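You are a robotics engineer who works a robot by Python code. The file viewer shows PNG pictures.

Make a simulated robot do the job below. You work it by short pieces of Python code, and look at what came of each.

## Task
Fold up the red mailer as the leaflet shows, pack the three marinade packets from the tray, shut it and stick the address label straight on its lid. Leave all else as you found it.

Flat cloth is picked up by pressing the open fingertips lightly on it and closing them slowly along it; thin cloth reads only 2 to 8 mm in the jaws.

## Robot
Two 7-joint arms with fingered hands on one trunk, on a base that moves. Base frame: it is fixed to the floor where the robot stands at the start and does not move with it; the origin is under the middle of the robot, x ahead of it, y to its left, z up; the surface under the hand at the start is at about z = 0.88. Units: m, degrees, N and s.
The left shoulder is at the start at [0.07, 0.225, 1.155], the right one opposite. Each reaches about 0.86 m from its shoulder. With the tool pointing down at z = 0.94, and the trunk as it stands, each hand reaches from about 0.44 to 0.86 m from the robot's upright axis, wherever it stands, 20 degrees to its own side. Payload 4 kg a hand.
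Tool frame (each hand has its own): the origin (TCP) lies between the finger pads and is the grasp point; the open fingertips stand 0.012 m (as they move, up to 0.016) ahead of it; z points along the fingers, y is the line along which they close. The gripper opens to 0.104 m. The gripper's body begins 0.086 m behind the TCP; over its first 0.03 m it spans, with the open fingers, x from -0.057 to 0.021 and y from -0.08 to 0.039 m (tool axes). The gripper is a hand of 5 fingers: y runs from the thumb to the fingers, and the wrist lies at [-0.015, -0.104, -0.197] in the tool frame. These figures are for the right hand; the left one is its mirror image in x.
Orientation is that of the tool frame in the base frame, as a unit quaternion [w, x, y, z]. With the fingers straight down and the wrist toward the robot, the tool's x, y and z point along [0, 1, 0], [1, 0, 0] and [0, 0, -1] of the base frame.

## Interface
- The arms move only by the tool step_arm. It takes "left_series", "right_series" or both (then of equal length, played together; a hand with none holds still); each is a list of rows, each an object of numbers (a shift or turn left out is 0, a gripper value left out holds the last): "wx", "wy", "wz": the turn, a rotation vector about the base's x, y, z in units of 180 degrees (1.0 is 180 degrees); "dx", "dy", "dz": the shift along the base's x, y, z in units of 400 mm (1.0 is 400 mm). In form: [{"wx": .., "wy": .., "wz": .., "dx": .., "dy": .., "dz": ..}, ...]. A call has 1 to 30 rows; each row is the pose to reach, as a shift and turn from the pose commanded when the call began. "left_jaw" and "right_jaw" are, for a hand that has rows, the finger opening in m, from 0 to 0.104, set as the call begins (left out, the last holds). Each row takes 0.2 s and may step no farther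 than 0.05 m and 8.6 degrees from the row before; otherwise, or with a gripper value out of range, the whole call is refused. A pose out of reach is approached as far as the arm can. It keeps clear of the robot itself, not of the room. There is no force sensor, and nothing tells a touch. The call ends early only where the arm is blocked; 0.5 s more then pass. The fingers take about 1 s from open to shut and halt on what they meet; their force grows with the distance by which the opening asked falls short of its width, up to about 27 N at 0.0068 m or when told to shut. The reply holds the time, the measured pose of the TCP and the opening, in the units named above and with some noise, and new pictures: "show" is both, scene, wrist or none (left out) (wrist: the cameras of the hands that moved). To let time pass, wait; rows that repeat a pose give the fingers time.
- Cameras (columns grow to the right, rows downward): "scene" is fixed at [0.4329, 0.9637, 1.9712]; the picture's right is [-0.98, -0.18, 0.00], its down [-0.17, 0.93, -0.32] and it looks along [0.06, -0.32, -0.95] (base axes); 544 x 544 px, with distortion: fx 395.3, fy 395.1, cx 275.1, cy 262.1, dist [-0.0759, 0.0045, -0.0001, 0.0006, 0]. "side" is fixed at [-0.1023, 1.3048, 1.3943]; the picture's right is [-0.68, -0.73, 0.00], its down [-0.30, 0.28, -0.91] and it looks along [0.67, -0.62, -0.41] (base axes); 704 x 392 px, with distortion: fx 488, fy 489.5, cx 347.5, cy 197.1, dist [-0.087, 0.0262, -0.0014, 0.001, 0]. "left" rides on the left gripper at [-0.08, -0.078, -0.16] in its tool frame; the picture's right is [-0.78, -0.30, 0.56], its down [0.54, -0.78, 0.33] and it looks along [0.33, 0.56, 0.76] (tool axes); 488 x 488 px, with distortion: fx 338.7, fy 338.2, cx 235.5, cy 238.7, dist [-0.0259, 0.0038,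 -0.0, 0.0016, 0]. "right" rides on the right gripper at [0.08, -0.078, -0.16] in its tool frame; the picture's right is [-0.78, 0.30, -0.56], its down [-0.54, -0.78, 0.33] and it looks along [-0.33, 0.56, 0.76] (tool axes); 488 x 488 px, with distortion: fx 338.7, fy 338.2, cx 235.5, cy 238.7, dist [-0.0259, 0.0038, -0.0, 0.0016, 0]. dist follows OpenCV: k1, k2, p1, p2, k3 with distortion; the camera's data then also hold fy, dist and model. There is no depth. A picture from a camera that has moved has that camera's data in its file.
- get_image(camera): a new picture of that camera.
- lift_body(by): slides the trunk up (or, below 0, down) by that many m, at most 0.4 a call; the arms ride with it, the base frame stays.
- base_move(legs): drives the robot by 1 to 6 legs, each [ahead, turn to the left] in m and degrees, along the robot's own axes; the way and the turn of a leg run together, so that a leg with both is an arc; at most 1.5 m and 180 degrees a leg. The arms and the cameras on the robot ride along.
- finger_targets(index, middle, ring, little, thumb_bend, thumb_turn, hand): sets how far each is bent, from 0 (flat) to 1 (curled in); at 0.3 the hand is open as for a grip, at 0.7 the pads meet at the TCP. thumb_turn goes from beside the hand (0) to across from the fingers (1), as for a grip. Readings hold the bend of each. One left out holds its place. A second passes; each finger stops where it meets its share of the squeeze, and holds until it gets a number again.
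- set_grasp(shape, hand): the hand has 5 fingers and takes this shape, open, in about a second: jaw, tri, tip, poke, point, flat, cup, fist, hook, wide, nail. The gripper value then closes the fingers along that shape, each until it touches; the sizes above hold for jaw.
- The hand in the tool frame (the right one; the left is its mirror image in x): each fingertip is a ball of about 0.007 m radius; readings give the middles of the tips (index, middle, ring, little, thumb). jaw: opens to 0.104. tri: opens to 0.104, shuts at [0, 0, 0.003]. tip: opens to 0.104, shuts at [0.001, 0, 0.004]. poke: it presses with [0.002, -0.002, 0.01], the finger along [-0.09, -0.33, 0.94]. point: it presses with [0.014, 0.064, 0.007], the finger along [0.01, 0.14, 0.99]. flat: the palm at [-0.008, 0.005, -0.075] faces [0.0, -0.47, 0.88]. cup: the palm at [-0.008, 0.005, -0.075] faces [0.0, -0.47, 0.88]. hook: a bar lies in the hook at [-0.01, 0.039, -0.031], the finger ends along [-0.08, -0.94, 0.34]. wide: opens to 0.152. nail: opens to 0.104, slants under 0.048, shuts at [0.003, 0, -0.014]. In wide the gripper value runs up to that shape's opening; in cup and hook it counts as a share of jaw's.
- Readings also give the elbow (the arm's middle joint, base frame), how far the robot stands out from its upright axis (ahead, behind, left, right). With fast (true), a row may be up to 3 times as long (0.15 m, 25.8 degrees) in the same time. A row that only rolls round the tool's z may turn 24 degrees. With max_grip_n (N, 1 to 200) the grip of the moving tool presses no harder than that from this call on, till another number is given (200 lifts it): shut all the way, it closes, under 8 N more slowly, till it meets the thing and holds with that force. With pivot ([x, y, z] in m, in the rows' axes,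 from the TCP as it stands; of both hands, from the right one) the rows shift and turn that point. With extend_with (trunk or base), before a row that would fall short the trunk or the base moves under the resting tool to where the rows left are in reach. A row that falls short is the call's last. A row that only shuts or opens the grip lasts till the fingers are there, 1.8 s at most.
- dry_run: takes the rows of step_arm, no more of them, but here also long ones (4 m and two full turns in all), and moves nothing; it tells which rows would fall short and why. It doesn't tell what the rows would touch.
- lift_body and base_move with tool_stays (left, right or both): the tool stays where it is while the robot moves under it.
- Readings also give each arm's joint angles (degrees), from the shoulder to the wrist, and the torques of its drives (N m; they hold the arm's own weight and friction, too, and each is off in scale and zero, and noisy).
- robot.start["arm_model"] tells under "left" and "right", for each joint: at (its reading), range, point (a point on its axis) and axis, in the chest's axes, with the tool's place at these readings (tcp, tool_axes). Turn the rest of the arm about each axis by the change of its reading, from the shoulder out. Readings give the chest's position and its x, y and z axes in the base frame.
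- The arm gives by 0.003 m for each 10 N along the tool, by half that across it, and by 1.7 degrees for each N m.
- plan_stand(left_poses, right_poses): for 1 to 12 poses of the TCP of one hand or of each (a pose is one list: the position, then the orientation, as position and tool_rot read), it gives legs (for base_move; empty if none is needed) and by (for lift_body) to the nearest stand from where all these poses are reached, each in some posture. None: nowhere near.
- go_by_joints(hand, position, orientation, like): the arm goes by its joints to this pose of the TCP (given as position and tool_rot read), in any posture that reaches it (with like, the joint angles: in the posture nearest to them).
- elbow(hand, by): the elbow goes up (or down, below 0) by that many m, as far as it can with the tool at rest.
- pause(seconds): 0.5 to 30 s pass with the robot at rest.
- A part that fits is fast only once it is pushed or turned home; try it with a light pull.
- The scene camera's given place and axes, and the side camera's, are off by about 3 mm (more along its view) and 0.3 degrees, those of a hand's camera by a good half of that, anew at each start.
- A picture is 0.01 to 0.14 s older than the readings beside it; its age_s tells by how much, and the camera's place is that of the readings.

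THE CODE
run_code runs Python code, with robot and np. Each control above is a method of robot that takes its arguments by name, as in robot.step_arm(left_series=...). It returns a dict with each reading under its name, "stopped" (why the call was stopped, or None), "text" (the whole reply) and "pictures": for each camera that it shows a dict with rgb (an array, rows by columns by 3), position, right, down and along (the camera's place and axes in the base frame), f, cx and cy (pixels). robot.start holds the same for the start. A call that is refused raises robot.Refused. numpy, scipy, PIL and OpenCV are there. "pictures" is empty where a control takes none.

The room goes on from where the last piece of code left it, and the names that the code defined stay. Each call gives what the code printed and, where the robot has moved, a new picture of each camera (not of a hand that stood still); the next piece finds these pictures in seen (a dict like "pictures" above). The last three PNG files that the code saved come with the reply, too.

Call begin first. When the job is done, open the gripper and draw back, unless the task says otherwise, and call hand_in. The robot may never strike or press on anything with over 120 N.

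Request:
begin()

```text
The code runs in /workdir/runs/start0.
time_s: 0.0
left_position: [0.3803, 0.4783, 1.1515]
left_tool_rot: [0.0, 0.707, 0.707, -0.001]
left_grip_width: 0.1035
left_shape: jaw
left_bend: [0.3, 0.3, 0.3, 0.3, 0.3, 0.97]
left_fingertips: [[-0.0065, 0.058, 0.0033], [0.0113, 0.059, 0.0036], [0.0282, 0.0609, 0.0005], [0.0428, 0.0572, -0.0194], [0.0, -0.0587, 0.0]]
left_joint angles: [0.0, 79.8, 49.0, 112.6, 86.8, -103.7, 15.2]
left_joint torques: [7.11, 14.57, 2.65, -0.7, -0.2, 0.58, -0.09]
left_elbow: [0.081, 0.5505, 1.1137]
right_position: [0.4344, 0.0713, 1.1265]
right_tool_rot: [0.001, 0.707, 0.707, 0.0]
right_grip_width: 0.1037
right_shape: jaw
right_bend: [0.3, 0.3, 0.3, 0.3, 0.3, 0.97]
right_fingertips: [[0.0062, 0.0583, 0.003], [-0.0111, 0.0588, 0.0037], [-0.028, 0.0596, 0.0], [-0.043, 0.0576, -0.0189], [-0.0002, -0.0594, 0.0027]]
right_joint angles: [99.4, 3.9, -67.4, 105.8, 66.6, -115.2, 91.0]
right_joint torques: [14.57, -0.71, 5.5, 0.67, -1.04, -0.22, 0.22]
right_elbow: [0.3919, -0.2302, 1.2188]
trunk travel left (down, up): [-0.65, 0.29]
robot x, y, heading: [-0.0001, -0.0007, -0.1]
stands out: [0.511, 0.27, 0.616, 0.308]
chest position: [-0.0, 0.0008, 1.154]
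chest axes: [[1.0, 0.0, -0.0002], [0.0, 1.0, -0.0002], [0.0002, 0.0002, 1.0]]
at 0 s; pictures: scene, right, left, side
```

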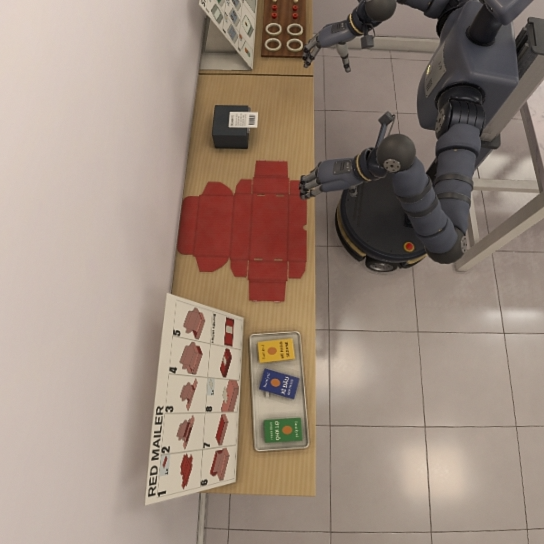

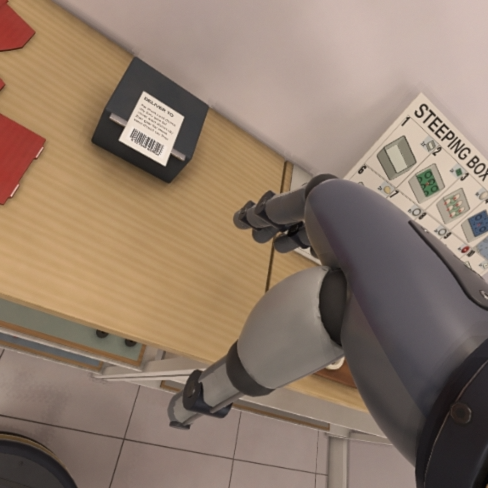

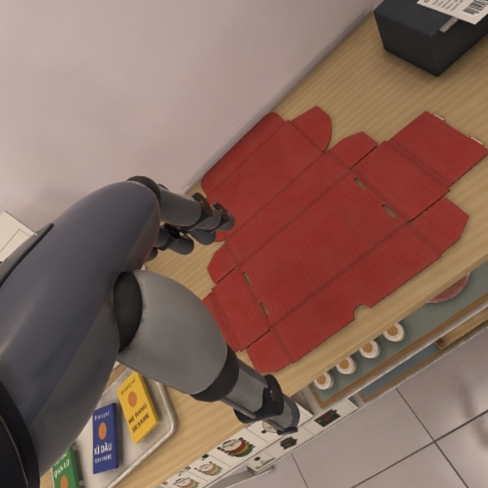

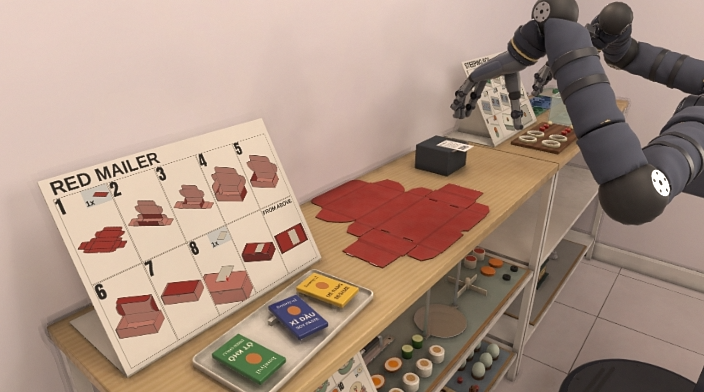

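```python
from PIL import Image
import cv2, json
print(robot.start.keys())
P=robot.start['pictures']
for k,v in P.items():
    print(k,{a:b for a,b in v.items() if a!='rgb'})
def crop(img,x0,y0,x1,y1,s,name):
    im=Image.fromarray(img[y0:y1,x0:x1]).resize((int((x1-x0)*s),int((y1-y0)*s)),Image.LANCZOS); im.save(name)
crop(P['side']['rgb'],30,110,330,385,4,'a.png')
crop(P['scene']['rgb'],160,90,330,320,5,'b.png')
print(json.dumps(robot.start['arm_model']))
```

```text
dict_keys(['stopped', 'text', 'time_s', 'left_position', 'left_tool_rot', 'left_grip_width', 'left_shape', 'left_bend', 'left_fingertips', 'left_joint angles', 'left_joint torques', 'left_elbow', 'right_position', 'right_tool_rot', 'right_grip_width', 'right_shape', 'right_bend', 'right_fingertips', 'right_joint angles', 'right_joint torques', 'right_elbow', 'trunk travel left (down, up)', 'robot x, y, heading', 'stands out', 'chest position', 'chest axes', 'pictures', 'arm_model'])
scene {'position': array([0.4329, 0.9637, 1.9712]), 'right': array([-0.9838, -0.1792,  0.    ]), 'down': array([-0.1695,  0.9304, -0.3249]), 'along': array([ 0.0582, -0.3196, -0.9457]), 'f': 395.3, 'cx': 275.1, 'cy': 262.1, 'fy': 395.1, 'dist': array([-0.0759,  0.0045, -0.0001,  0.0006,  0.    ]), 'model': 'radial', 'age_s': 0.035}
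right {'position': array([0.3562, 0.1489, 1.2878]), 'right': array([ 0.2967, -0.7765,  0.556 ]), 'down': array([-0.7771, -0.5347, -0.3321]), 'along': array([ 0.5552, -0.3334, -0.762 ]), 'f': 338.7, 'cx': 235.5, 'cy': 238.7, 'fy': 338.2, 'dist': array([-0.0259,  0.0038, -0.    ,  0.0016,  0.    ]), 'model': 'radial', 'age_s': 0.031}
left {'position': array([0.3037, 0.3979, 1.3116]), 'right': array([-0.2958, -0.7767, -0.5561]), 'down': array([-0.7769,  0.5344, -0.3331]), 'along': array([ 0.5559,  0.3335, -0.7614]), 'f': 338.7, 'cx': 235.5, 'cy': 238.7, 'fy': 338.2, 'dist': array([-0.0259,  0.0038, -0.    ,  0.0016,  0.    ]), 'model': 'radial', 'age_s': 0.023}
side {'position': array([-0.1023,  1.3048,  1.3943]), 'right': array([-0.679 , -0.7341,  0.    ]), 'down': array([-0.301 ,  0.2785, -0.912 ]), 'along': array([ 0.6695, -0.6193, -0.4101]), 'f': 488.0, 'cx': 347.5, 'cy': 197.1, 'fy': 489.5, 'dist': array([-0.087 ,  0.0262, -0.0014,  0.001 ,  0.    ]), 'model': 'radial', 'age_s': 0.043}
{"left": {"at": [0.01, 79.83, 49.01, 112.58, 86.85, -103.74, 15.21], "range": [[-66.0, 170.0], [-23.0, 147.0], [-147.0, 147.0], [2.0, 144.0], [-164.0, 164.0], [-115.0, 115.0], [-172.0, 172.0]], "point": [[0.0698, 0.1547, 0.0001], [0.0698, 0.2247, 0.0001], [0.0698, 0.3222, -0.0173], [0.083, 0.5522, -0.0432], [0.1481, 0.5461, 0.0341], [0.2757, 0.4923, 0.193], [0.3088, 0.4923, 0.1491]], "axis": [[0.0, -1.0, -0.0002], [1.0, 0.0, 0.0003], [-0.0001, -0.9843, 0.1763], [0.755, -0.1156, -0.6455], [-0.6054, 0.2552, -0.7539], [-0.2099, -0.9649, -0.158], [-0.602, 0.0002, 0.7985]], "slides": [false, false, false, false, false, false, false], "tcp": [0.3802, 0.4773, -0.0042], "tool_axes": [[0.0005, 1.0, 0.0001], [1.0, -0.0005, 0.0002], [0.0002, 0.0001, -1.0]]}, "right": {"at": [99.42, 3.91, -67.4, 105.78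, 66.58, -115.17, 90.98], "range": [[-66.0, 170.0], [-23.0, 147.0], [-147.0, 147.0], [2.0, 144.0], [-164.0, 164.0], [-115.0, 115.0], [-172.0, 172.0]], "point": [[0.0698, -0.1553, 0.0], [0.0698, -0.2253, 0.0], [0.1673, -0.232, 0.0162], [0.3946, -0.2294, 0.0618], [0.3869, -0.1359, 0.0998], [0.3303, 0.0548, 0.1695], [0.3634, 0.0548, 0.1256]], "axis": [[0.0, -1.0, -0.0002], [0.1639, 0.0002, -0.9865], [0.9842, -0.0682, 0.1635], [-0.1771, -0.3837, 0.9063], [-0.2686, 0.9048, 0.3305], [0.7984, 0.0171, 0.6019], [0.602, 0.0004, -0.7985]], "slides": [false, false, false, false, false, false, false], "tcp": [0.4347, 0.0699, -0.0277], "tool_axes": [[-0.0002, 1.0, 0.0003], [1.0, 0.0002, 0.0002], [0.0002, 0.0003, -1.0]]}}
at 0 s; pictures: a.png, b.png
```

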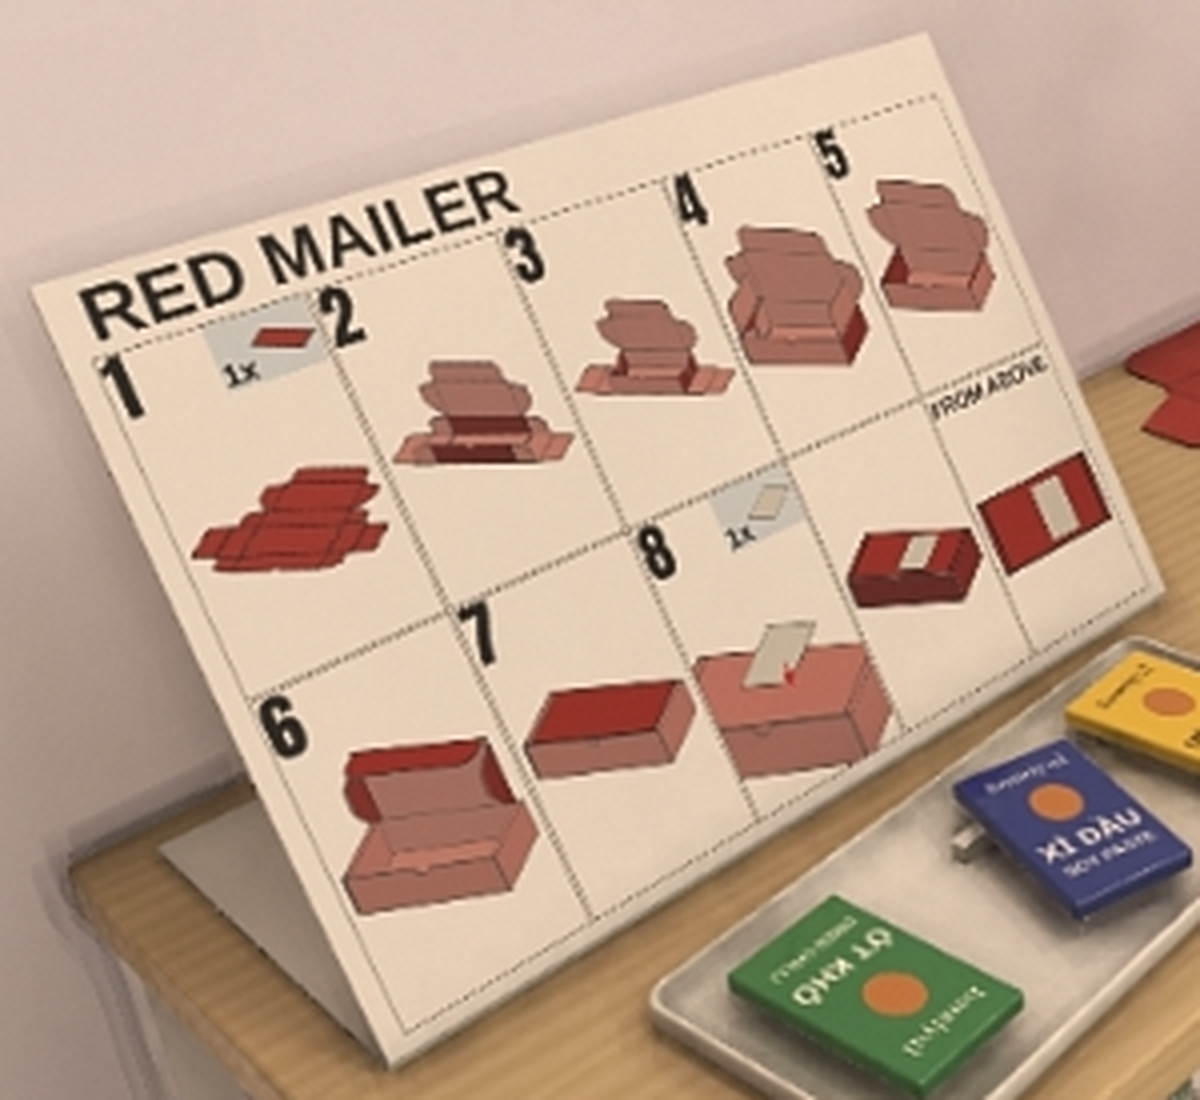

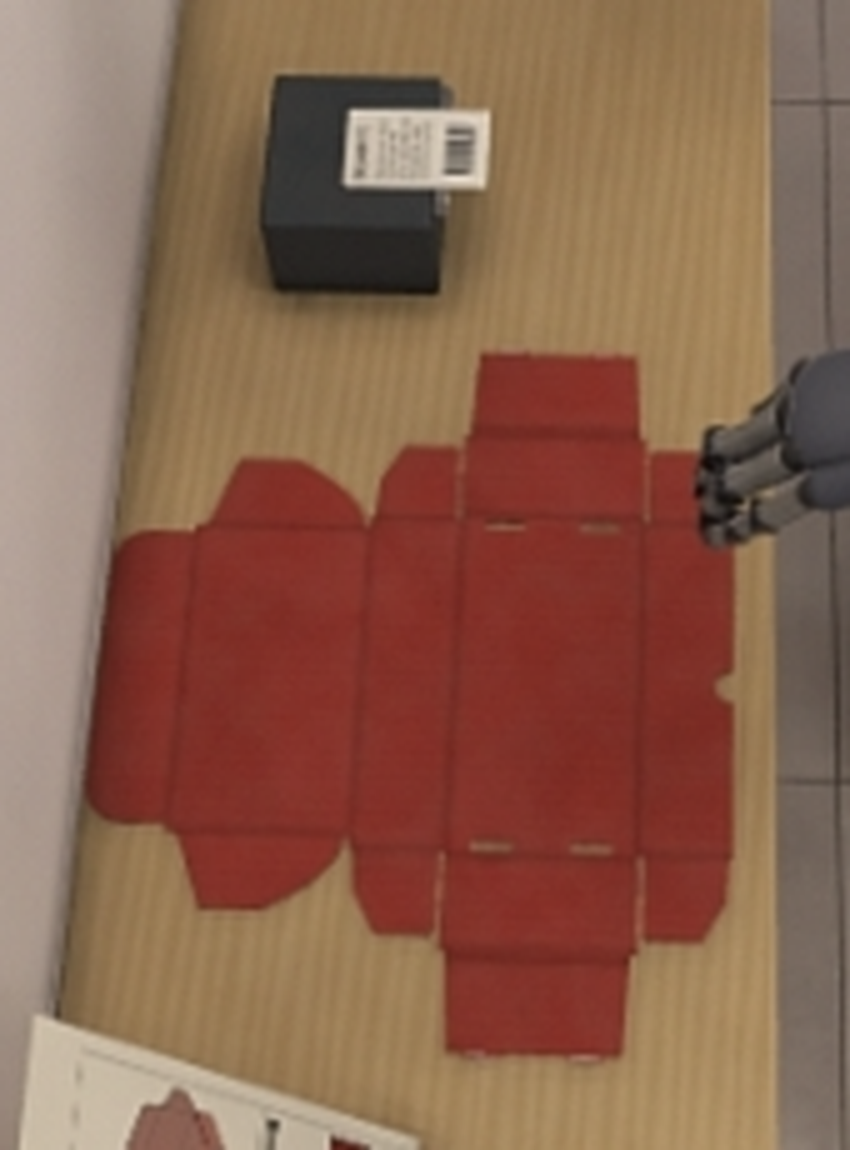

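```python
import time
from scipy.spatial.transform import Rotation as Rot
def K_of(c): return np.array([[c['f'],0,c['cx']],[0,c.get('fy',c['f']),c['cy']],[0,0,1.]])
def Rc(c): return np.array([c['right'],c['down'],c['along']],float)
def ray(c,u,v):
    p=cv2.undistortPoints(np.array([[[u,v]]],float),K_of(c),np.array(c['dist'],float))[0,0]
    d=Rc(c).T@np.array([p[0],p[1],1.]); return d/np.linalg.norm(d)
def onz(c,u,v,z):
    d=ray(c,u,v); o=np.array(c['position']); return o+d*(z-o[2])/d[2]
def proj(c,pts):
    pts=np.atleast_2d(np.array(pts,float)); q=(pts-np.array(c['position']))@Rc(c).T
    uv,_=cv2.projectPoints(q,np.zeros(3),np.zeros(3),K_of(c),np.array(c['dist'],float)); return uv[:,0,:]
def tri(obs):
    A=np.zeros((3,3));b=np.zeros(3)
    for c,u,v in obs:
        d=ray(c,u,v);M=np.eye(3)-np.outer(d,d);A+=M;b+=M@np.array(c['position'])
    p=np.linalg.solve(A,b)
    return p,[float(np.linalg.norm(proj(c,p)[0]-[u,v])) for c,u,v in obs]
def ortho(c,x0,x1,y0,y1,z,res=0.0005,grid=0.02,name=None):
    # picture: up = +x, left = +y
    xs=np.arange(x1,x0,-res); ys=np.arange(y1,y0,-res)
    X,Y=np.meshgrid(xs,ys,indexing='ij')
    uv=proj(c,np.c_[X.ravel(),Y.ravel(),np.full(X.size,z)]).reshape(X.shape+(2,)).astype(np.float32)
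    im=cv2.remap(c['rgb'],uv[...,0],uv[...,1],cv2.INTER_CUBIC)
    im=np.ascontiguousarray(im)
    if grid:
        for x in np.arange(np.ceil(x0/grid)*grid,x1,grid):
            r=int(round((x1-x)/res)); cv2.line(im,(0,r),(12,r),(255,255,0),1); cv2.putText(im,'%.2f'%x,(14,r+4),0,0.4,(255,255,0),1)
            for y in np.arange(np.ceil(y0/grid)*grid,y1,grid):
                cc=int(round((y1-y)/res)); cv2.circle(im,(cc,r),1,(0,255,255),-1)
        for y in np.arange(np.ceil(y0/grid)*grid,y1,grid):
            cc=int(round((y1-y)/res)); cv2.line(im,(cc,0),(cc,12),(255,255,0),1); cv2.putText(im,'%.2f'%y,(cc-14,24),0,0.4,(255,255,0),1)
    if name: Image.fromarray(im).save(name)
    return im
np.set_printoptions(precision=4,suppress=True)
ortho(P['scene'],0.36,0.80,0.36,0.88,0.88,name='a.png')
ortho(P['left'],0.36,0.80,0.36,0.88,0.88,name='b.png')
ortho(P['side'],0.36,0.80,0.36,0.88,0.88,name='c.png')
```

```text
at 0 s; pictures: a.png, b.png, c.png
```

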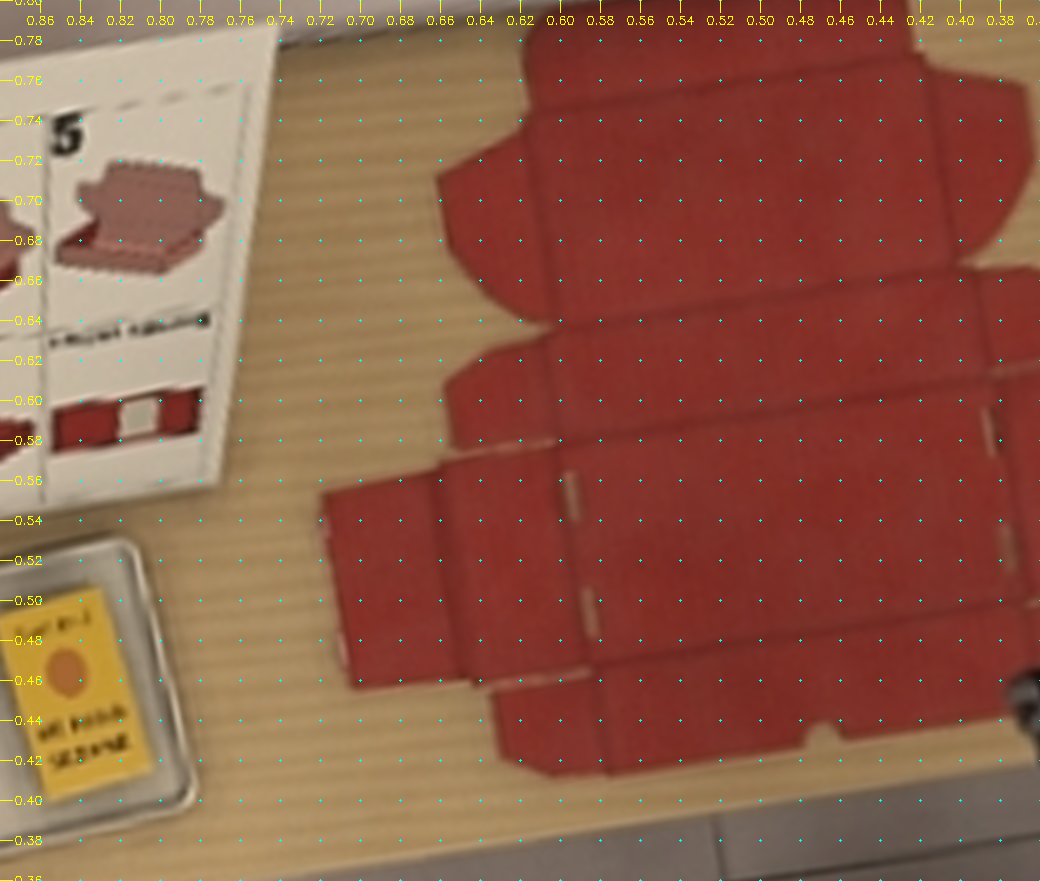

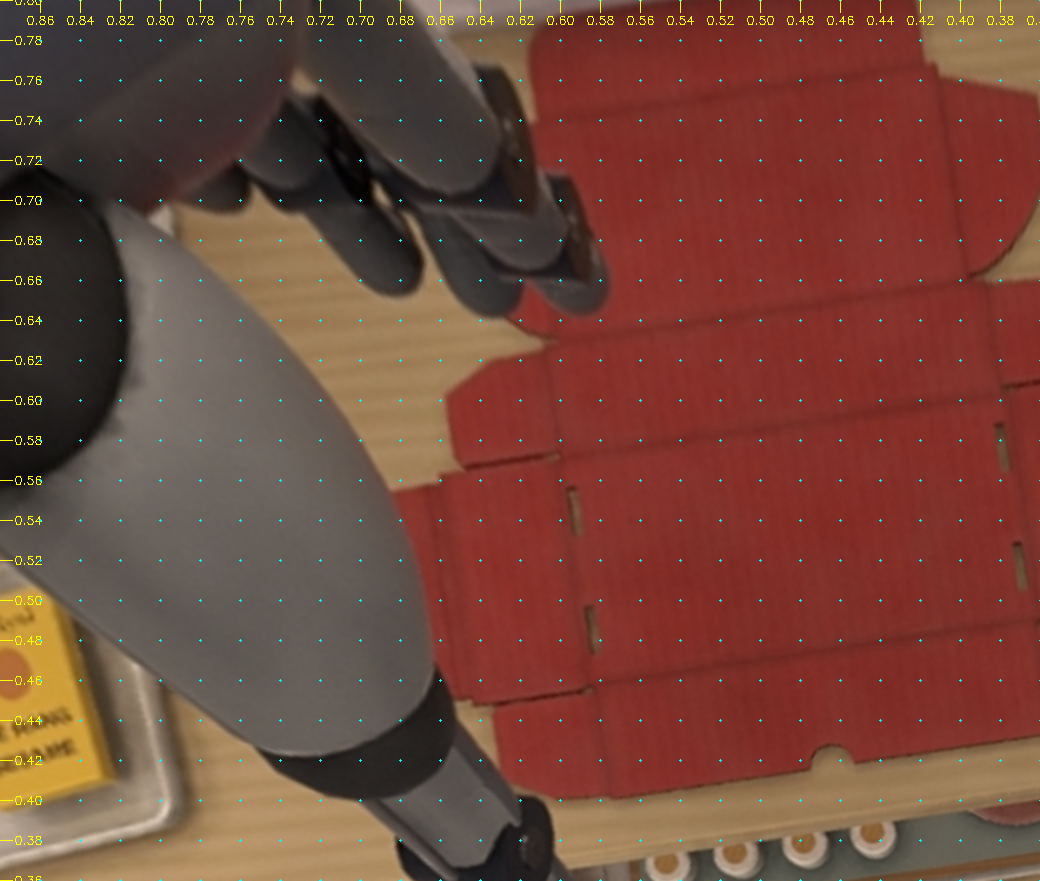

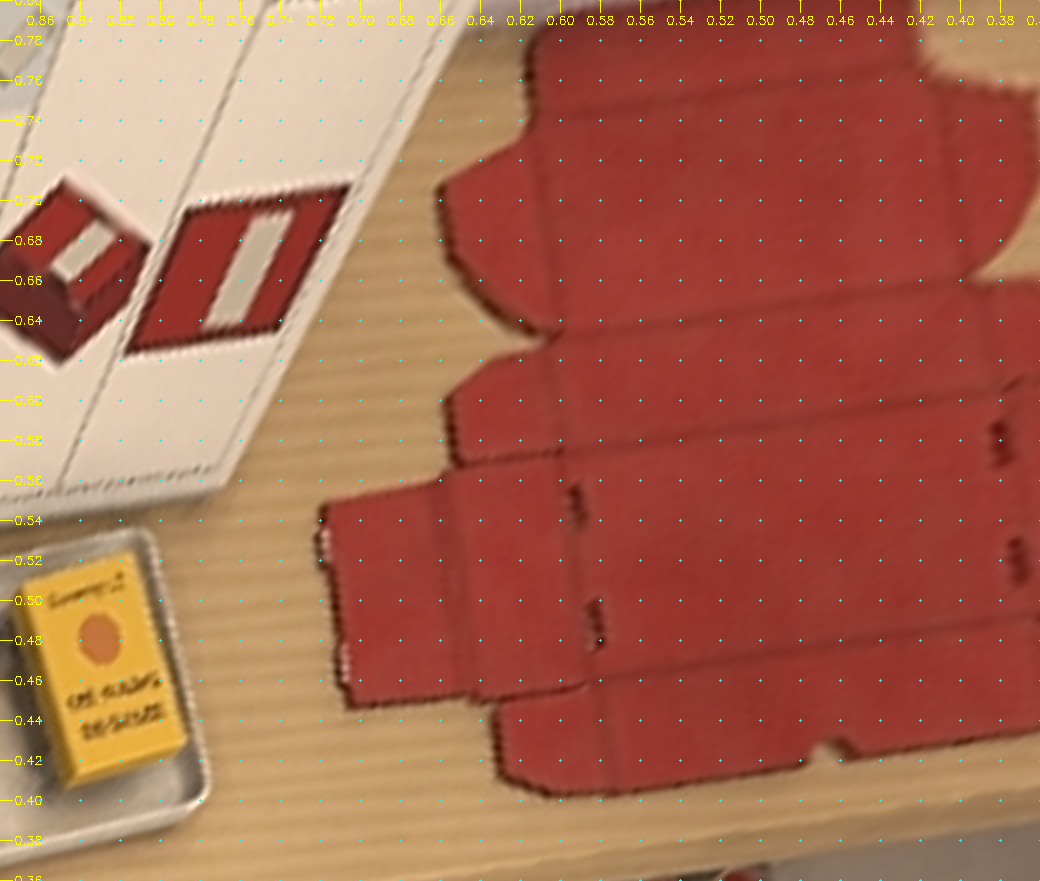

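```python
crop(P['scene']['rgb'],290,0,544,330,4,'a.png')
crop(P['scene']['rgb'],130,280,330,510,5,'b.png')
ortho(P['scene'],-0.9,0.6,-0.6,1.4,0.0,res=0.002,grid=0.1,name='c.png')
for name,(a,b,c) in {'notch':((725/5+160,690/5+90),None,None)}.items(): pass
```

```text
at 0 s; pictures: a.png, b.png, c.png
```

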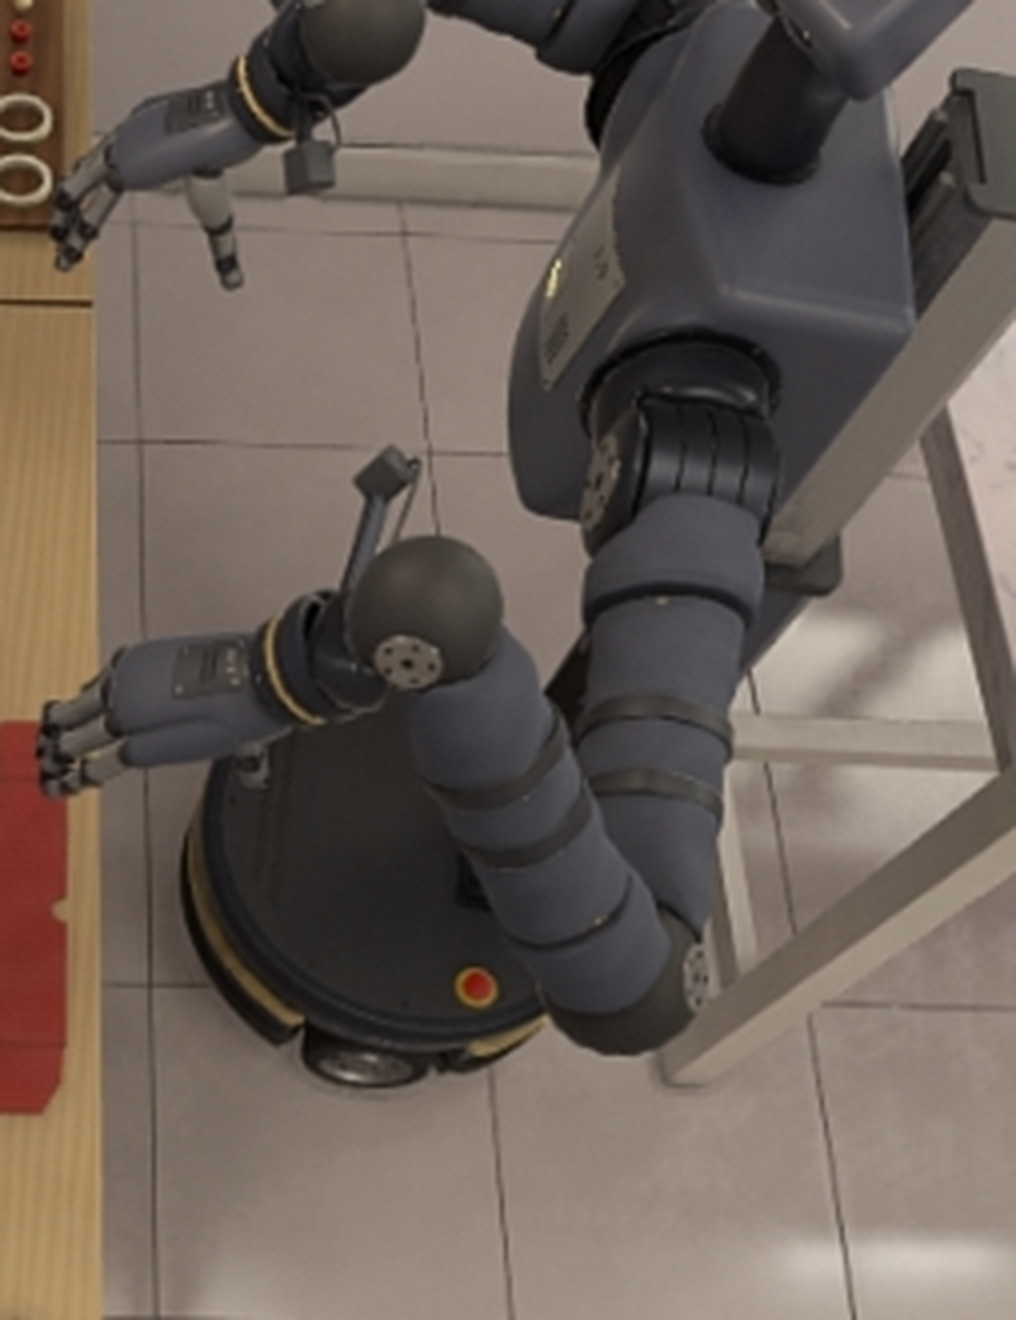

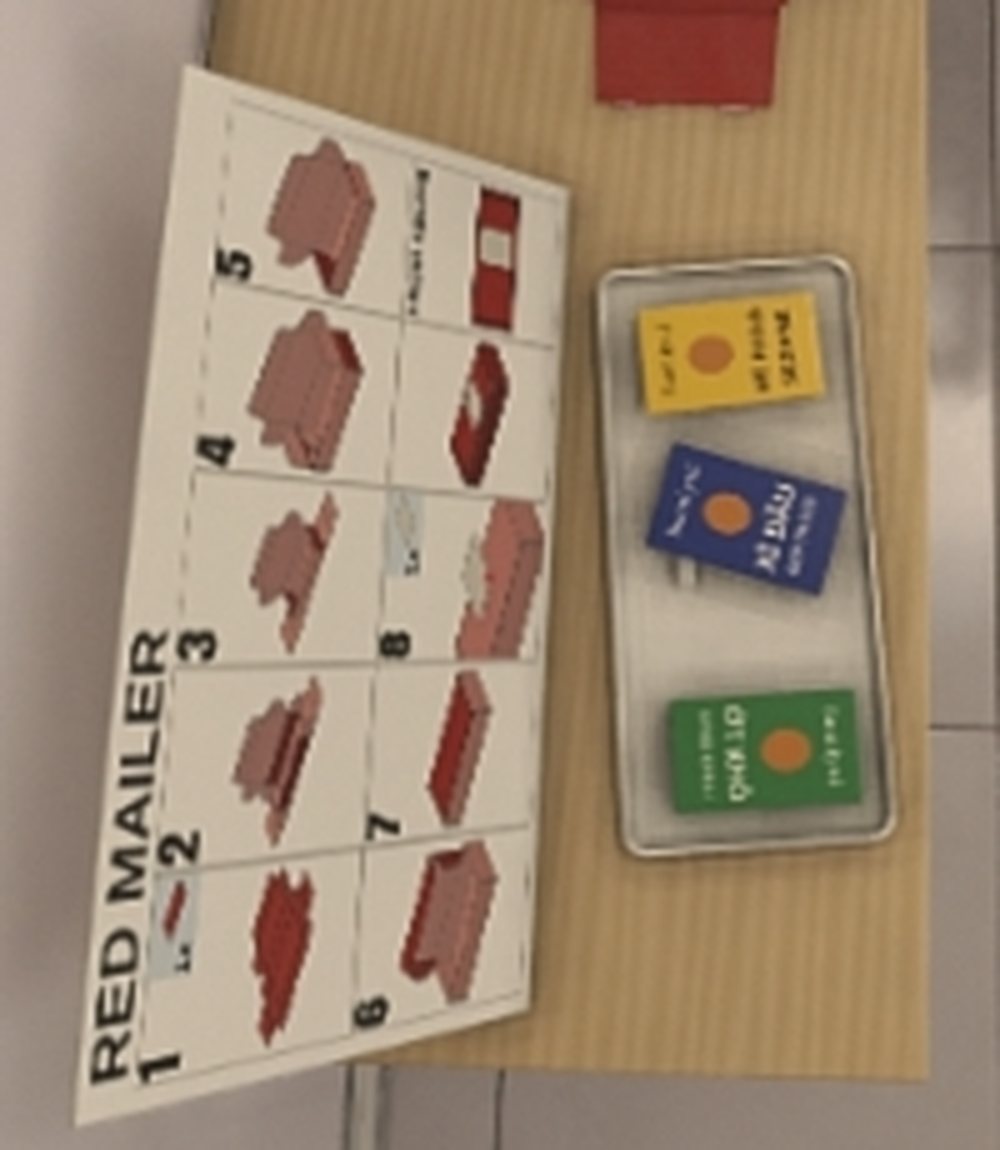

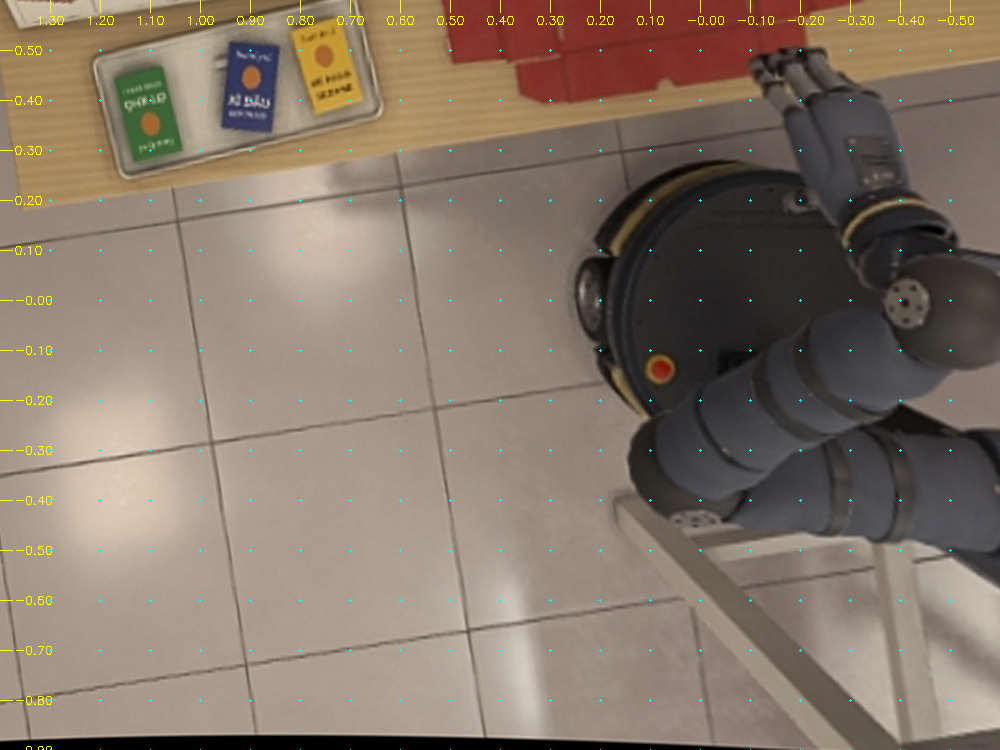

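```python
r=robot.lift_body(by=0.22)
print(r['text'])
r=robot.base_move(legs=[[0,-81.8],[-0.40,0],[0,90]])
print(r['text'])
```

```text
time_s: 3.1
left_position: [0.38, 0.4779, 1.3687]
left_tool_rot: [0.001, 0.707, 0.707, -0.002]
left_grip_width: 0.1035
left_shape: jaw
left_bend: [0.3, 0.3, 0.3, 0.3, 0.3, 0.97]
left_fingertips: [[-0.0065, 0.058, 0.0033], [0.0113, 0.059, 0.0036], [0.0282, 0.0609, 0.0005], [0.0428, 0.0572, -0.0194], [0.0, -0.0587, 0.0]]
left_joint angles: [-0.4, 80.1, 49.4, 112.4, 87.0, -103.7, 15.2]
left_joint torques: [7.79, 15.0, 2.67, -0.97, -0.05, 0.57, -0.07]
left_elbow: [0.0821, 0.5521, 1.3332]
right_position: [0.4364, 0.0711, 1.3456]
right_tool_rot: [0.001, 0.707, 0.707, 0.0]
right_grip_width: 0.1037
right_shape: jaw
right_bend: [0.3, 0.3, 0.3, 0.3, 0.3, 0.97]
right_fingertips: [[0.0062, 0.0583, 0.003], [-0.0111, 0.0588, 0.0037], [-0.028, 0.0596, 0.0], [-0.043, 0.0576, -0.0189], [-0.0002, -0.0594, 0.0027]]
right_joint angles: [99.5, 3.9, -67.3, 105.7, 66.6, -115.2, 90.9]
right_joint torques: [15.05, -1.19, 6.06, 1.18, -0.97, -0.33, 0.25]
right_elbow: [0.3966, -0.2314, 1.4382]
trunk travel left (down, up): [-0.87, 0.07]
robot x, y, heading: [-0.0001, -0.0007, -0.1]
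stands out: [0.512, 0.27, 0.616, 0.308]
chest position: [0.0003, -0.0003, 1.3738]
chest axes: [[1.0, 0.0, -0.0004], [0.0, 1.0, -0.0003], [0.0004, 0.0003, 1.0]]
time_s: 12.8
left_position: [0.2493, 0.9245, 1.3694]
left_tool_rot: [0.0, 0.652, 0.758, -0.001]
left_grip_width: 0.1035
left_shape: jaw
left_bend: [0.3, 0.3, 0.3, 0.3, 0.3, 0.97]
left_fingertips: [[-0.0065, 0.058, 0.0033], [0.0113, 0.059, 0.0036], [0.0282, 0.0609, 0.0005], [0.0428, 0.0572, -0.0194], [0.0, -0.0587, 0.0]]
left_joint angles: [-0.2, 80.0, 49.3, 112.4, 87.0, -103.7, 15.2]
left_joint torques: [6.97, 15.06, 2.6, -0.42, -0.21, 0.57, -0.08]
left_elbow: [-0.0566, 0.9503, 1.3298]
right_position: [0.3643, 0.53, 1.346]
right_tool_rot: [0.001, 0.65, 0.76, -0.001]
right_grip_width: 0.1037
right_shape: jaw
right_bend: [0.3, 0.3, 0.3, 0.3, 0.3, 0.97]
right_fingertips: [[0.0062, 0.0583, 0.003], [-0.0111, 0.0588, 0.0037], [-0.028, 0.0596, 0.0], [-0.043, 0.0576, -0.0189], [-0.0002, -0.0594, 0.0027]]
right_joint angles: [99.5, 3.8, -67.2, 105.6, 66.7, -115.3, 90.9]
right_joint torques: [14.4, -0.25, 5.79, 0.59, -1.08, -0.24, 0.24]
right_elbow: [0.3726, 0.2293, 1.4361]
trunk travel left (down, up): [-0.869, 0.071]
robot x, y, heading: [-0.0571, 0.3944, 9.0]
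stands out: [0.51, 0.27, 0.617, 0.308]
chest position: [-0.0532, 0.3948, 1.3729]
chest axes: [[0.9883, 0.1524, 0.0001], [-0.1524, 0.9883, -0.0005], [-0.0002, 0.0005, 1.0]]
at 13 s; pictures: scene, right, left, side
```

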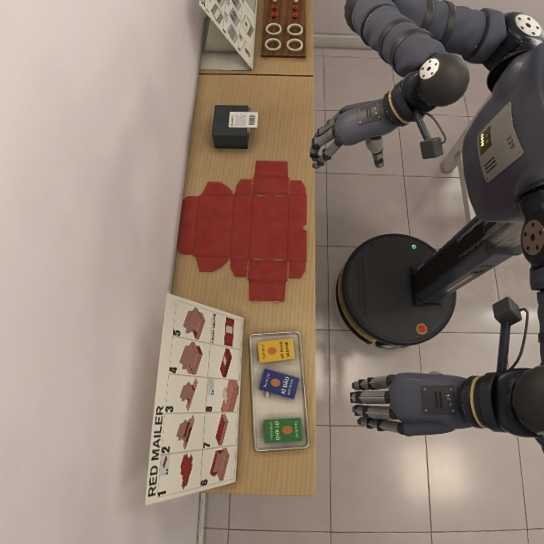

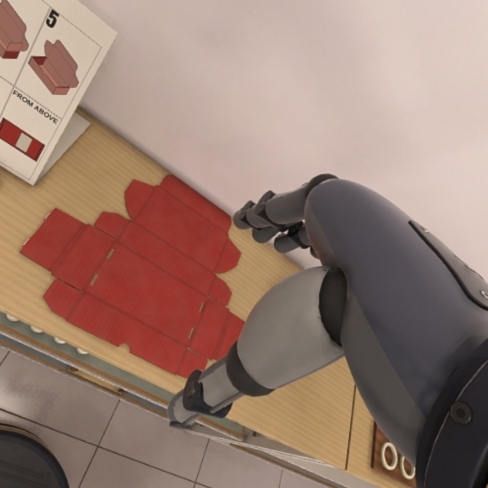

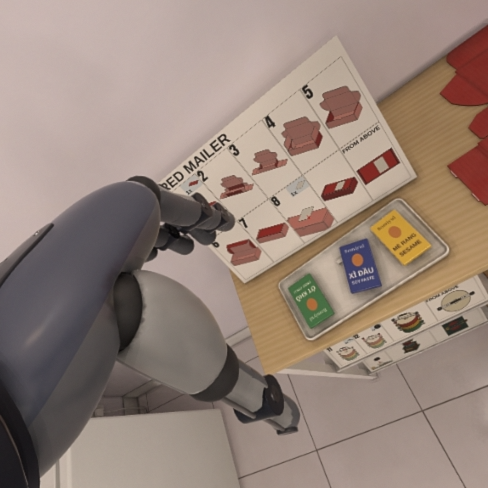

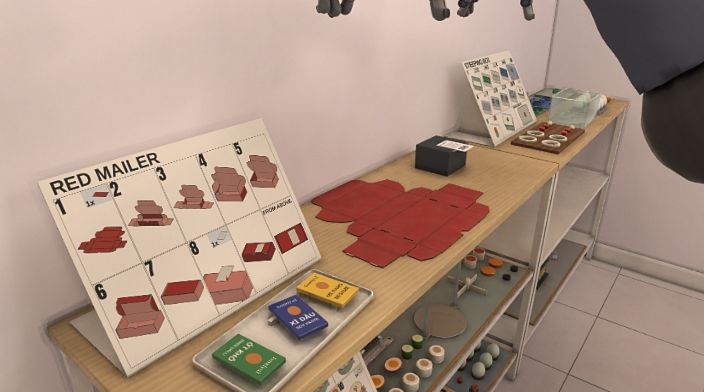

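```python
lib = r'''
import numpy as np, cv2
from PIL import Image
from scipy.spatial.transform import Rotation as Rot, Slerp
from scipy.optimize import least_squares
TH=np.radians(8.2)
RW=Rot.from_euler('z',TH).as_matrix(); OW=np.array([0.532,0.483,0.88])
def w2b(p): return np.array(p,float)@RW.T+OW
def b2w(p): return (np.array(p,float)-OW)@RW
def q2R(q): return Rot.from_quat([q[1],q[2],q[3],q[0]]).as_matrix()
def R2q(R):
    q=Rot.from_matrix(R).as_quat(); return [float(q[3]),float(q[0]),float(q[1]),float(q[2])]
def rx(a): return Rot.from_euler('x',a,degrees=True).as_matrix()
def ry(a): return Rot.from_euler('y',a,degrees=True).as_matrix()
def rz(a): return Rot.from_euler('z',a,degrees=True).as_matrix()
RD=np.array([[0,1,0],[1,0,0],[0,0,-1.]]).T
S={'last':None,'cmd':{}}
def meas(h,r=None):
    r=r or S['last']; return b2w(r[h+'_position']), RW.T@q2R(r[h+'_tool_rot'])
def tips(h,r=None):
    r=r or S['last']; p,R=meas(h,r); return p+np.array(r[h+'_fingertips'])@R.T
def sync(h=None):
    for k in ([h] if h else ['left','right']): S['cmd'][k]=meas(k)
def upd(r):
    S['last']=r; return r
def wcam(c):
    d=dict(c); d['position']=b2w(c['position'])
    for k in ('right','down','along'): d[k]=np.array(c[k],float)@RW
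    return d
def pic(name):
    r=robot.get_image(camera=name); return wcam(r['pictures'][name])
def angle(Ra,Rb): return np.degrees(np.linalg.norm(Rot.from_matrix(Ra@Rb.T).as_rotvec()))
def interp(a,b,n):
    rv=Rot.from_matrix(b[1]@a[1].T).as_rotvec()
    return [(a[0]+(b[0]-a[0])*k/n, Rot.from_rotvec(rv*k/n).as_matrix()@a[1]) for k in range(1,n+1)]
def nrows(a,b,ds,da): return max(1,int(np.ceil(np.linalg.norm(b[0]-a[0])/ds-1e-6)),int(np.ceil(angle(a[1],b[1])/da-1e-6)))
def rows_of(c,poses):
    out=[]
    for p,R in poses:
        d=RW@(p-c[0])/0.4; w=RW@Rot.from_matrix(R@c[1].T).as_rotvec()/np.pi
        out.append(dict(dx=float(d[0]),dy=float(d[1]),dz=float(d[2]),wx=float(w[0]),wy=float(w[1]),wz=float(w[2])))
    return out
def play(L=None,R=None,ljaw=None,rjaw=None,quiet=False,**kw):
    ser={k:v for k,v in (('left',L),('right',R)) if v is not None}
    n=max(len(v) for v in ser.values())
    for k in ser: ser[k]=list(ser[k])+[ser[k][-1]]*(n-len(ser[k]))
    i=0
    while i<n:
        m=min(30,n-i)
        while m>1 and max(angle(S['cmd'][k][1],q[1]) for k in ser for q in ser[k][i:i+m])>170: m-=1
        a=dict(kw)
        for k in ser: a[k+'_series']=rows_of(S['cmd'][k],ser[k][i:i+m])
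        if i==0:
            if ljaw is not None: a['left_jaw']=ljaw
            if rjaw is not None: a['right_jaw']=rjaw
        r=upd(robot.step_arm(**a))
        for k in ser: S['cmd'][k]=ser[k][i+m-1]
        if r['stopped']:
            print('STOPPED',r['stopped']); print(r['text'][:600])
            for k in ser: sync(k)
            raise RuntimeError('stopped')
        i+=m
    if not quiet:
        for k in ser: rep(k)
    return r
def rep(k):
    p,Rm=meas(k); c=S['cmd'][k]
    print(k,'p',np.round(p*1000,1),'err',np.round((p-c[0])*1000,1),'ang',np.round(np.degrees(Rot.from_matrix(Rm@c[1].T).as_rotvec()),1),'w',S['last'][k+'_grip_width'],'q',np.round(S['last'][k+'_joint angles']).astype(int))
def path(h,way,ds=0.03,da=6):
    c=S['cmd'][h]; out=[]
    for w in way:
        w=(c[0] if w[0] is None else np.array(w[0],float), c[1] if w[1] is None else w[1])
        out+=interp(c,w,nrows(c,w,ds,da)); c=w
    return out
def go(h,p=None,R=None,ds=0.03,da=6,jaw=None,**kw):
    ps=path(h,[(p,R)],ds,da)
    return play(L=ps,ljaw=jaw,**kw) if h=='left' else play(R=ps,rjaw=jaw,**kw)
def gow(h,way,ds=0.03,da=6,jaw=None,**kw):
    ps=path(h,way,ds,da)
    return play(L=ps,ljaw=jaw,**kw) if h=='left' else play(R=ps,rjaw=jaw,**kw)
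def by(h,d,**kw): return go(h,S['cmd'][h][0]+np.array(d,float),None,**kw)
AM=robot.start['arm_model']
def chest(r=None):
    r=r or S['last']; return b2w(r['chest position']), RW.T@np.array(r['chest axes']).T
def fk(h,q,ch=None,full=False):
    m=AM[h]; R=np.eye(3); t=np.zeros(3); pts=[]; axs=[]
    for i in range(7):
        a=np.array(m['axis'][i]); a=a/np.linalg.norm(a); p=np.array(m['point'][i])
        pts.append(R@p+t); axs.append(R@a)
        th=np.radians(q[i]-m['at'][i]); Kk=np.array([[0,-a[2],a[1]],[a[2],0,-a[0]],[-a[1],a[0],0]])
        Ri=np.eye(3)+np.sin(th)*Kk+(1-np.cos(th))*Kk@Kk
        t=t+R@(p-Ri@p); R=R@Ri
    cp,cR=ch or chest()
    P=cR@(R@np.array(m['tcp'])+t)+cp; RR=cR@R@np.array(m['tool_axes']).T
    if full: return P,RR,np.array(pts)@cR.T+cp,np.array(axs)@cR.T
    return P,RR
def ik(h,p,R,q0=None,ch=None,mar=3,it=80):
    m=AM[h]; lo=np.array(m['range'])[:,0]+mar; hi=np.array(m['range'])[:,1]-mar
    q=np.clip(np.array(q0 if q0 is not None else S['last'][h+'_joint angles'],float),lo,hi); ch=ch or chest()
    for _ in range(it):
        P,RR,pts,axs=fk(h,q,ch,True)
        e=np.r_[p-P,0.2*Rot.from_matrix(R@RR.T).as_rotvec()]
        if np.linalg.norm(e)<2e-4: break
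        J=np.r_[np.cross(axs,P-pts).T,0.2*axs.T]; free=np.ones(7,bool)
        for _2 in range(3):
            Jf=J*free; dq=np.degrees(Jf.T@np.linalg.solve(Jf@Jf.T+1e-4*np.eye(6),e))
            bad=((q<=lo+1e-6)&(dq<0))|((q>=hi-1e-6)&(dq>0))
            if not bad.any(): break
            free&=~bad
        dq*=min(1,20/max(1e-9,np.abs(dq).max())); q=np.clip(q+dq,lo,hi)
    return q,float(np.linalg.norm(e))
'''
open('lib.py','w').write(lib); exec(lib)
upd(r); sync()
for h in ('left','right'):
    print(meas(h)[0], fk(h,r[h+'_joint angles'])[0], angle(meas(h)[1],fk(h,r[h+'_joint angles'])[1]))
print(chest())
print(b2w([-0.0571,0.3944,0]))
c=wcam(seen['left']); 
crop(c['rgb'],170,30,420,290,4,'a.png')
ortho(wcam(seen['scene']),-0.2,0.34,-0.48,0.8,0.0,res=0.001,grid=0.04,name='b.png');
```

```text
[-0.2168  0.4773  0.4894] [-0.2164  0.4776  0.4898] 0.23981415438750947
[-0.1593  0.0704  0.466 ] [-0.1581  0.0707  0.4666] 0.23083972662066576
(array([-0.5918, -0.0038,  0.4929]), array([[ 0.9999, -0.0099, -0.0001],
       [ 0.0099,  0.9999,  0.0005],
       [ 0.0001, -0.0005,  1.    ]]))
[-0.5957 -0.0037 -0.88  ]
at 13 s; pictures: a.png, b.png
```

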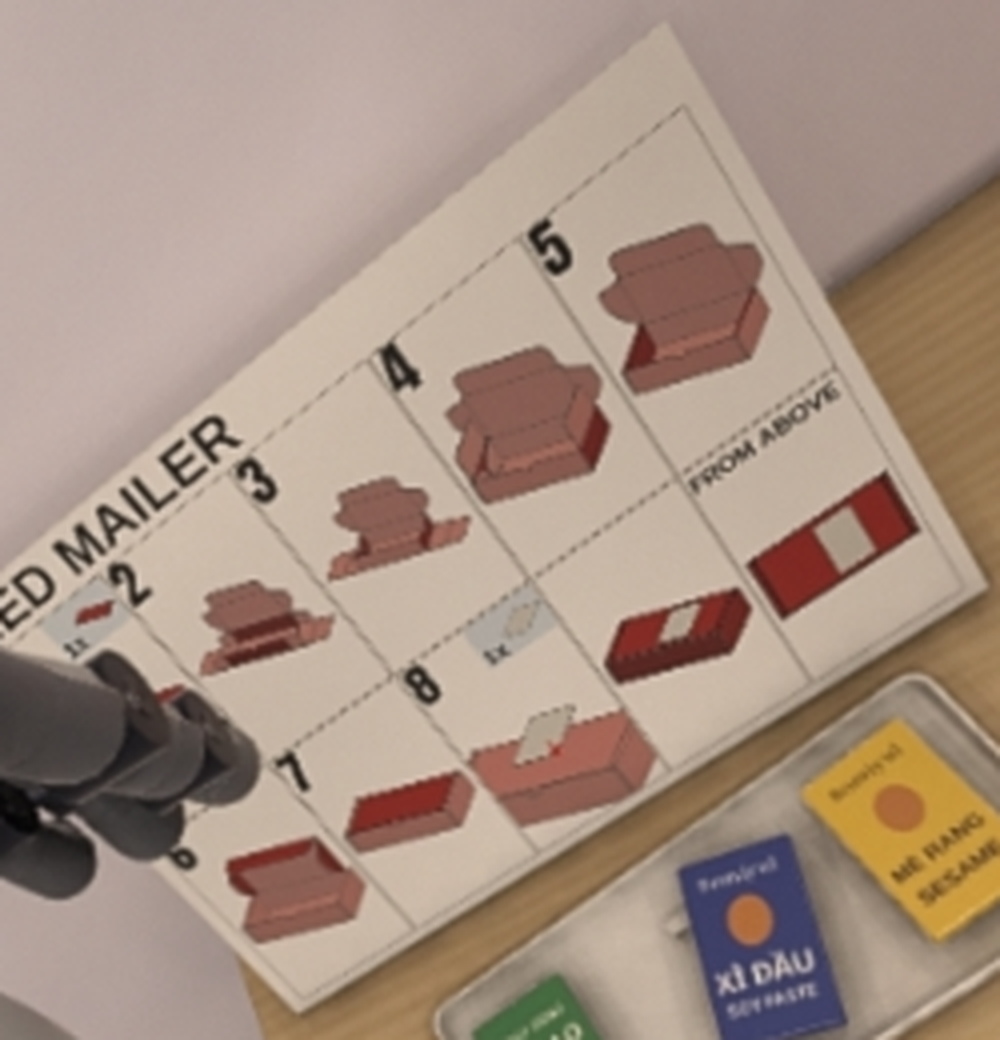

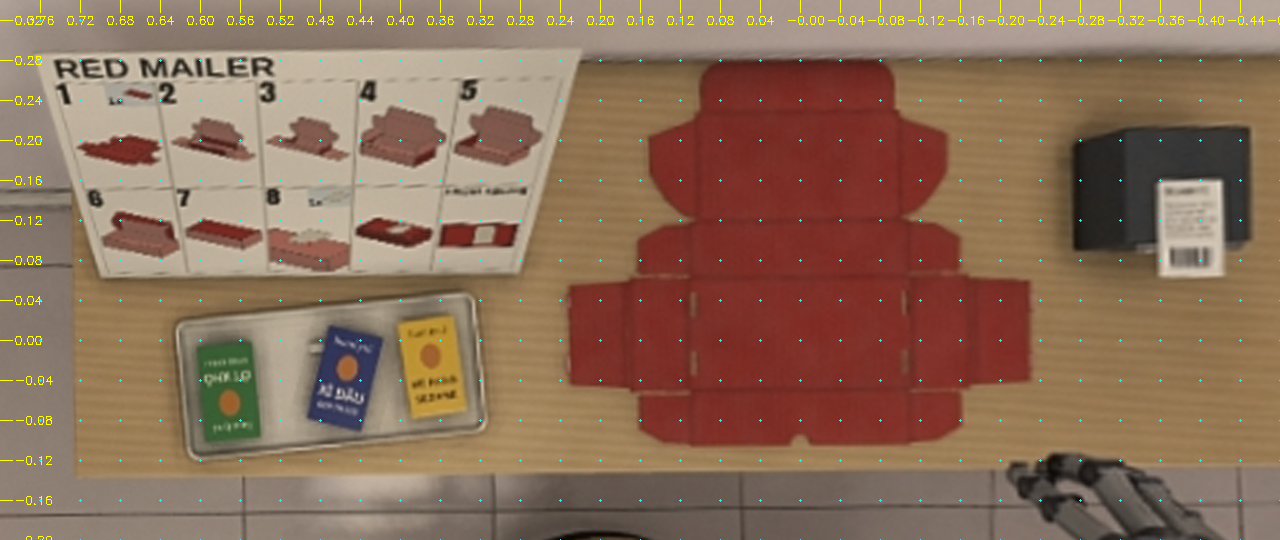

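```python
upd(robot.base_move(legs=[[0.08,-0.6]])); sync()
print(chest())
CAM={'left':(np.array([-0.08,-0.078,-0.16]),np.array([[-0.78,-0.30,0.56],[0.54,-0.78,0.33],[0.33,0.56,0.76]])),
     'right':(np.array([0.08,-0.078,-0.16]),np.array([[-0.78,0.30,-0.56],[-0.54,-0.78,0.33],[-0.33,0.56,0.76]]))}
def lookpose(h,target,R,dist,px):
    o,A=CAM[h]; d=A.T@np.array([(px[0]-235.5)/338.7,(px[1]-238.7)/338.2,1]); d/=np.linalg.norm(d)
    return np.array(target)-R@(o+d*dist)
Rl=ry(-22)@RD
p=lookpose('left',[0.13,0.43,0.13],Rl,0.34,(330,170)); print(p, ik('left',p,Rl))
go('left',p,Rl)
c=pic('left'); crop(c['rgb'],0,0,488,488,2.5,'a.png')
```

```text
(array([-0.5049, -0.0051,  0.4932]), array([[ 1.    ,  0.    ,  0.0062],
       [-0.    ,  1.    ,  0.0003],
       [-0.0062, -0.0003,  1.    ]]))
[-0.0285  0.5091  0.1871] (array([-10.3449,  33.4842,  36.0249, 105.9075,  57.1932, -57.194 ,
       -22.4057]), 8.394723695885822e-06)
left p [-37.1 508.1 191.9] err [-8.6 -1.1  4.8] ang [ 0.  -0.6 -0.1] w 0.1038 q [-12  35  36 107  58 -56 -21]
at 17 s; pictures: scene, right, left, side, a.png
```

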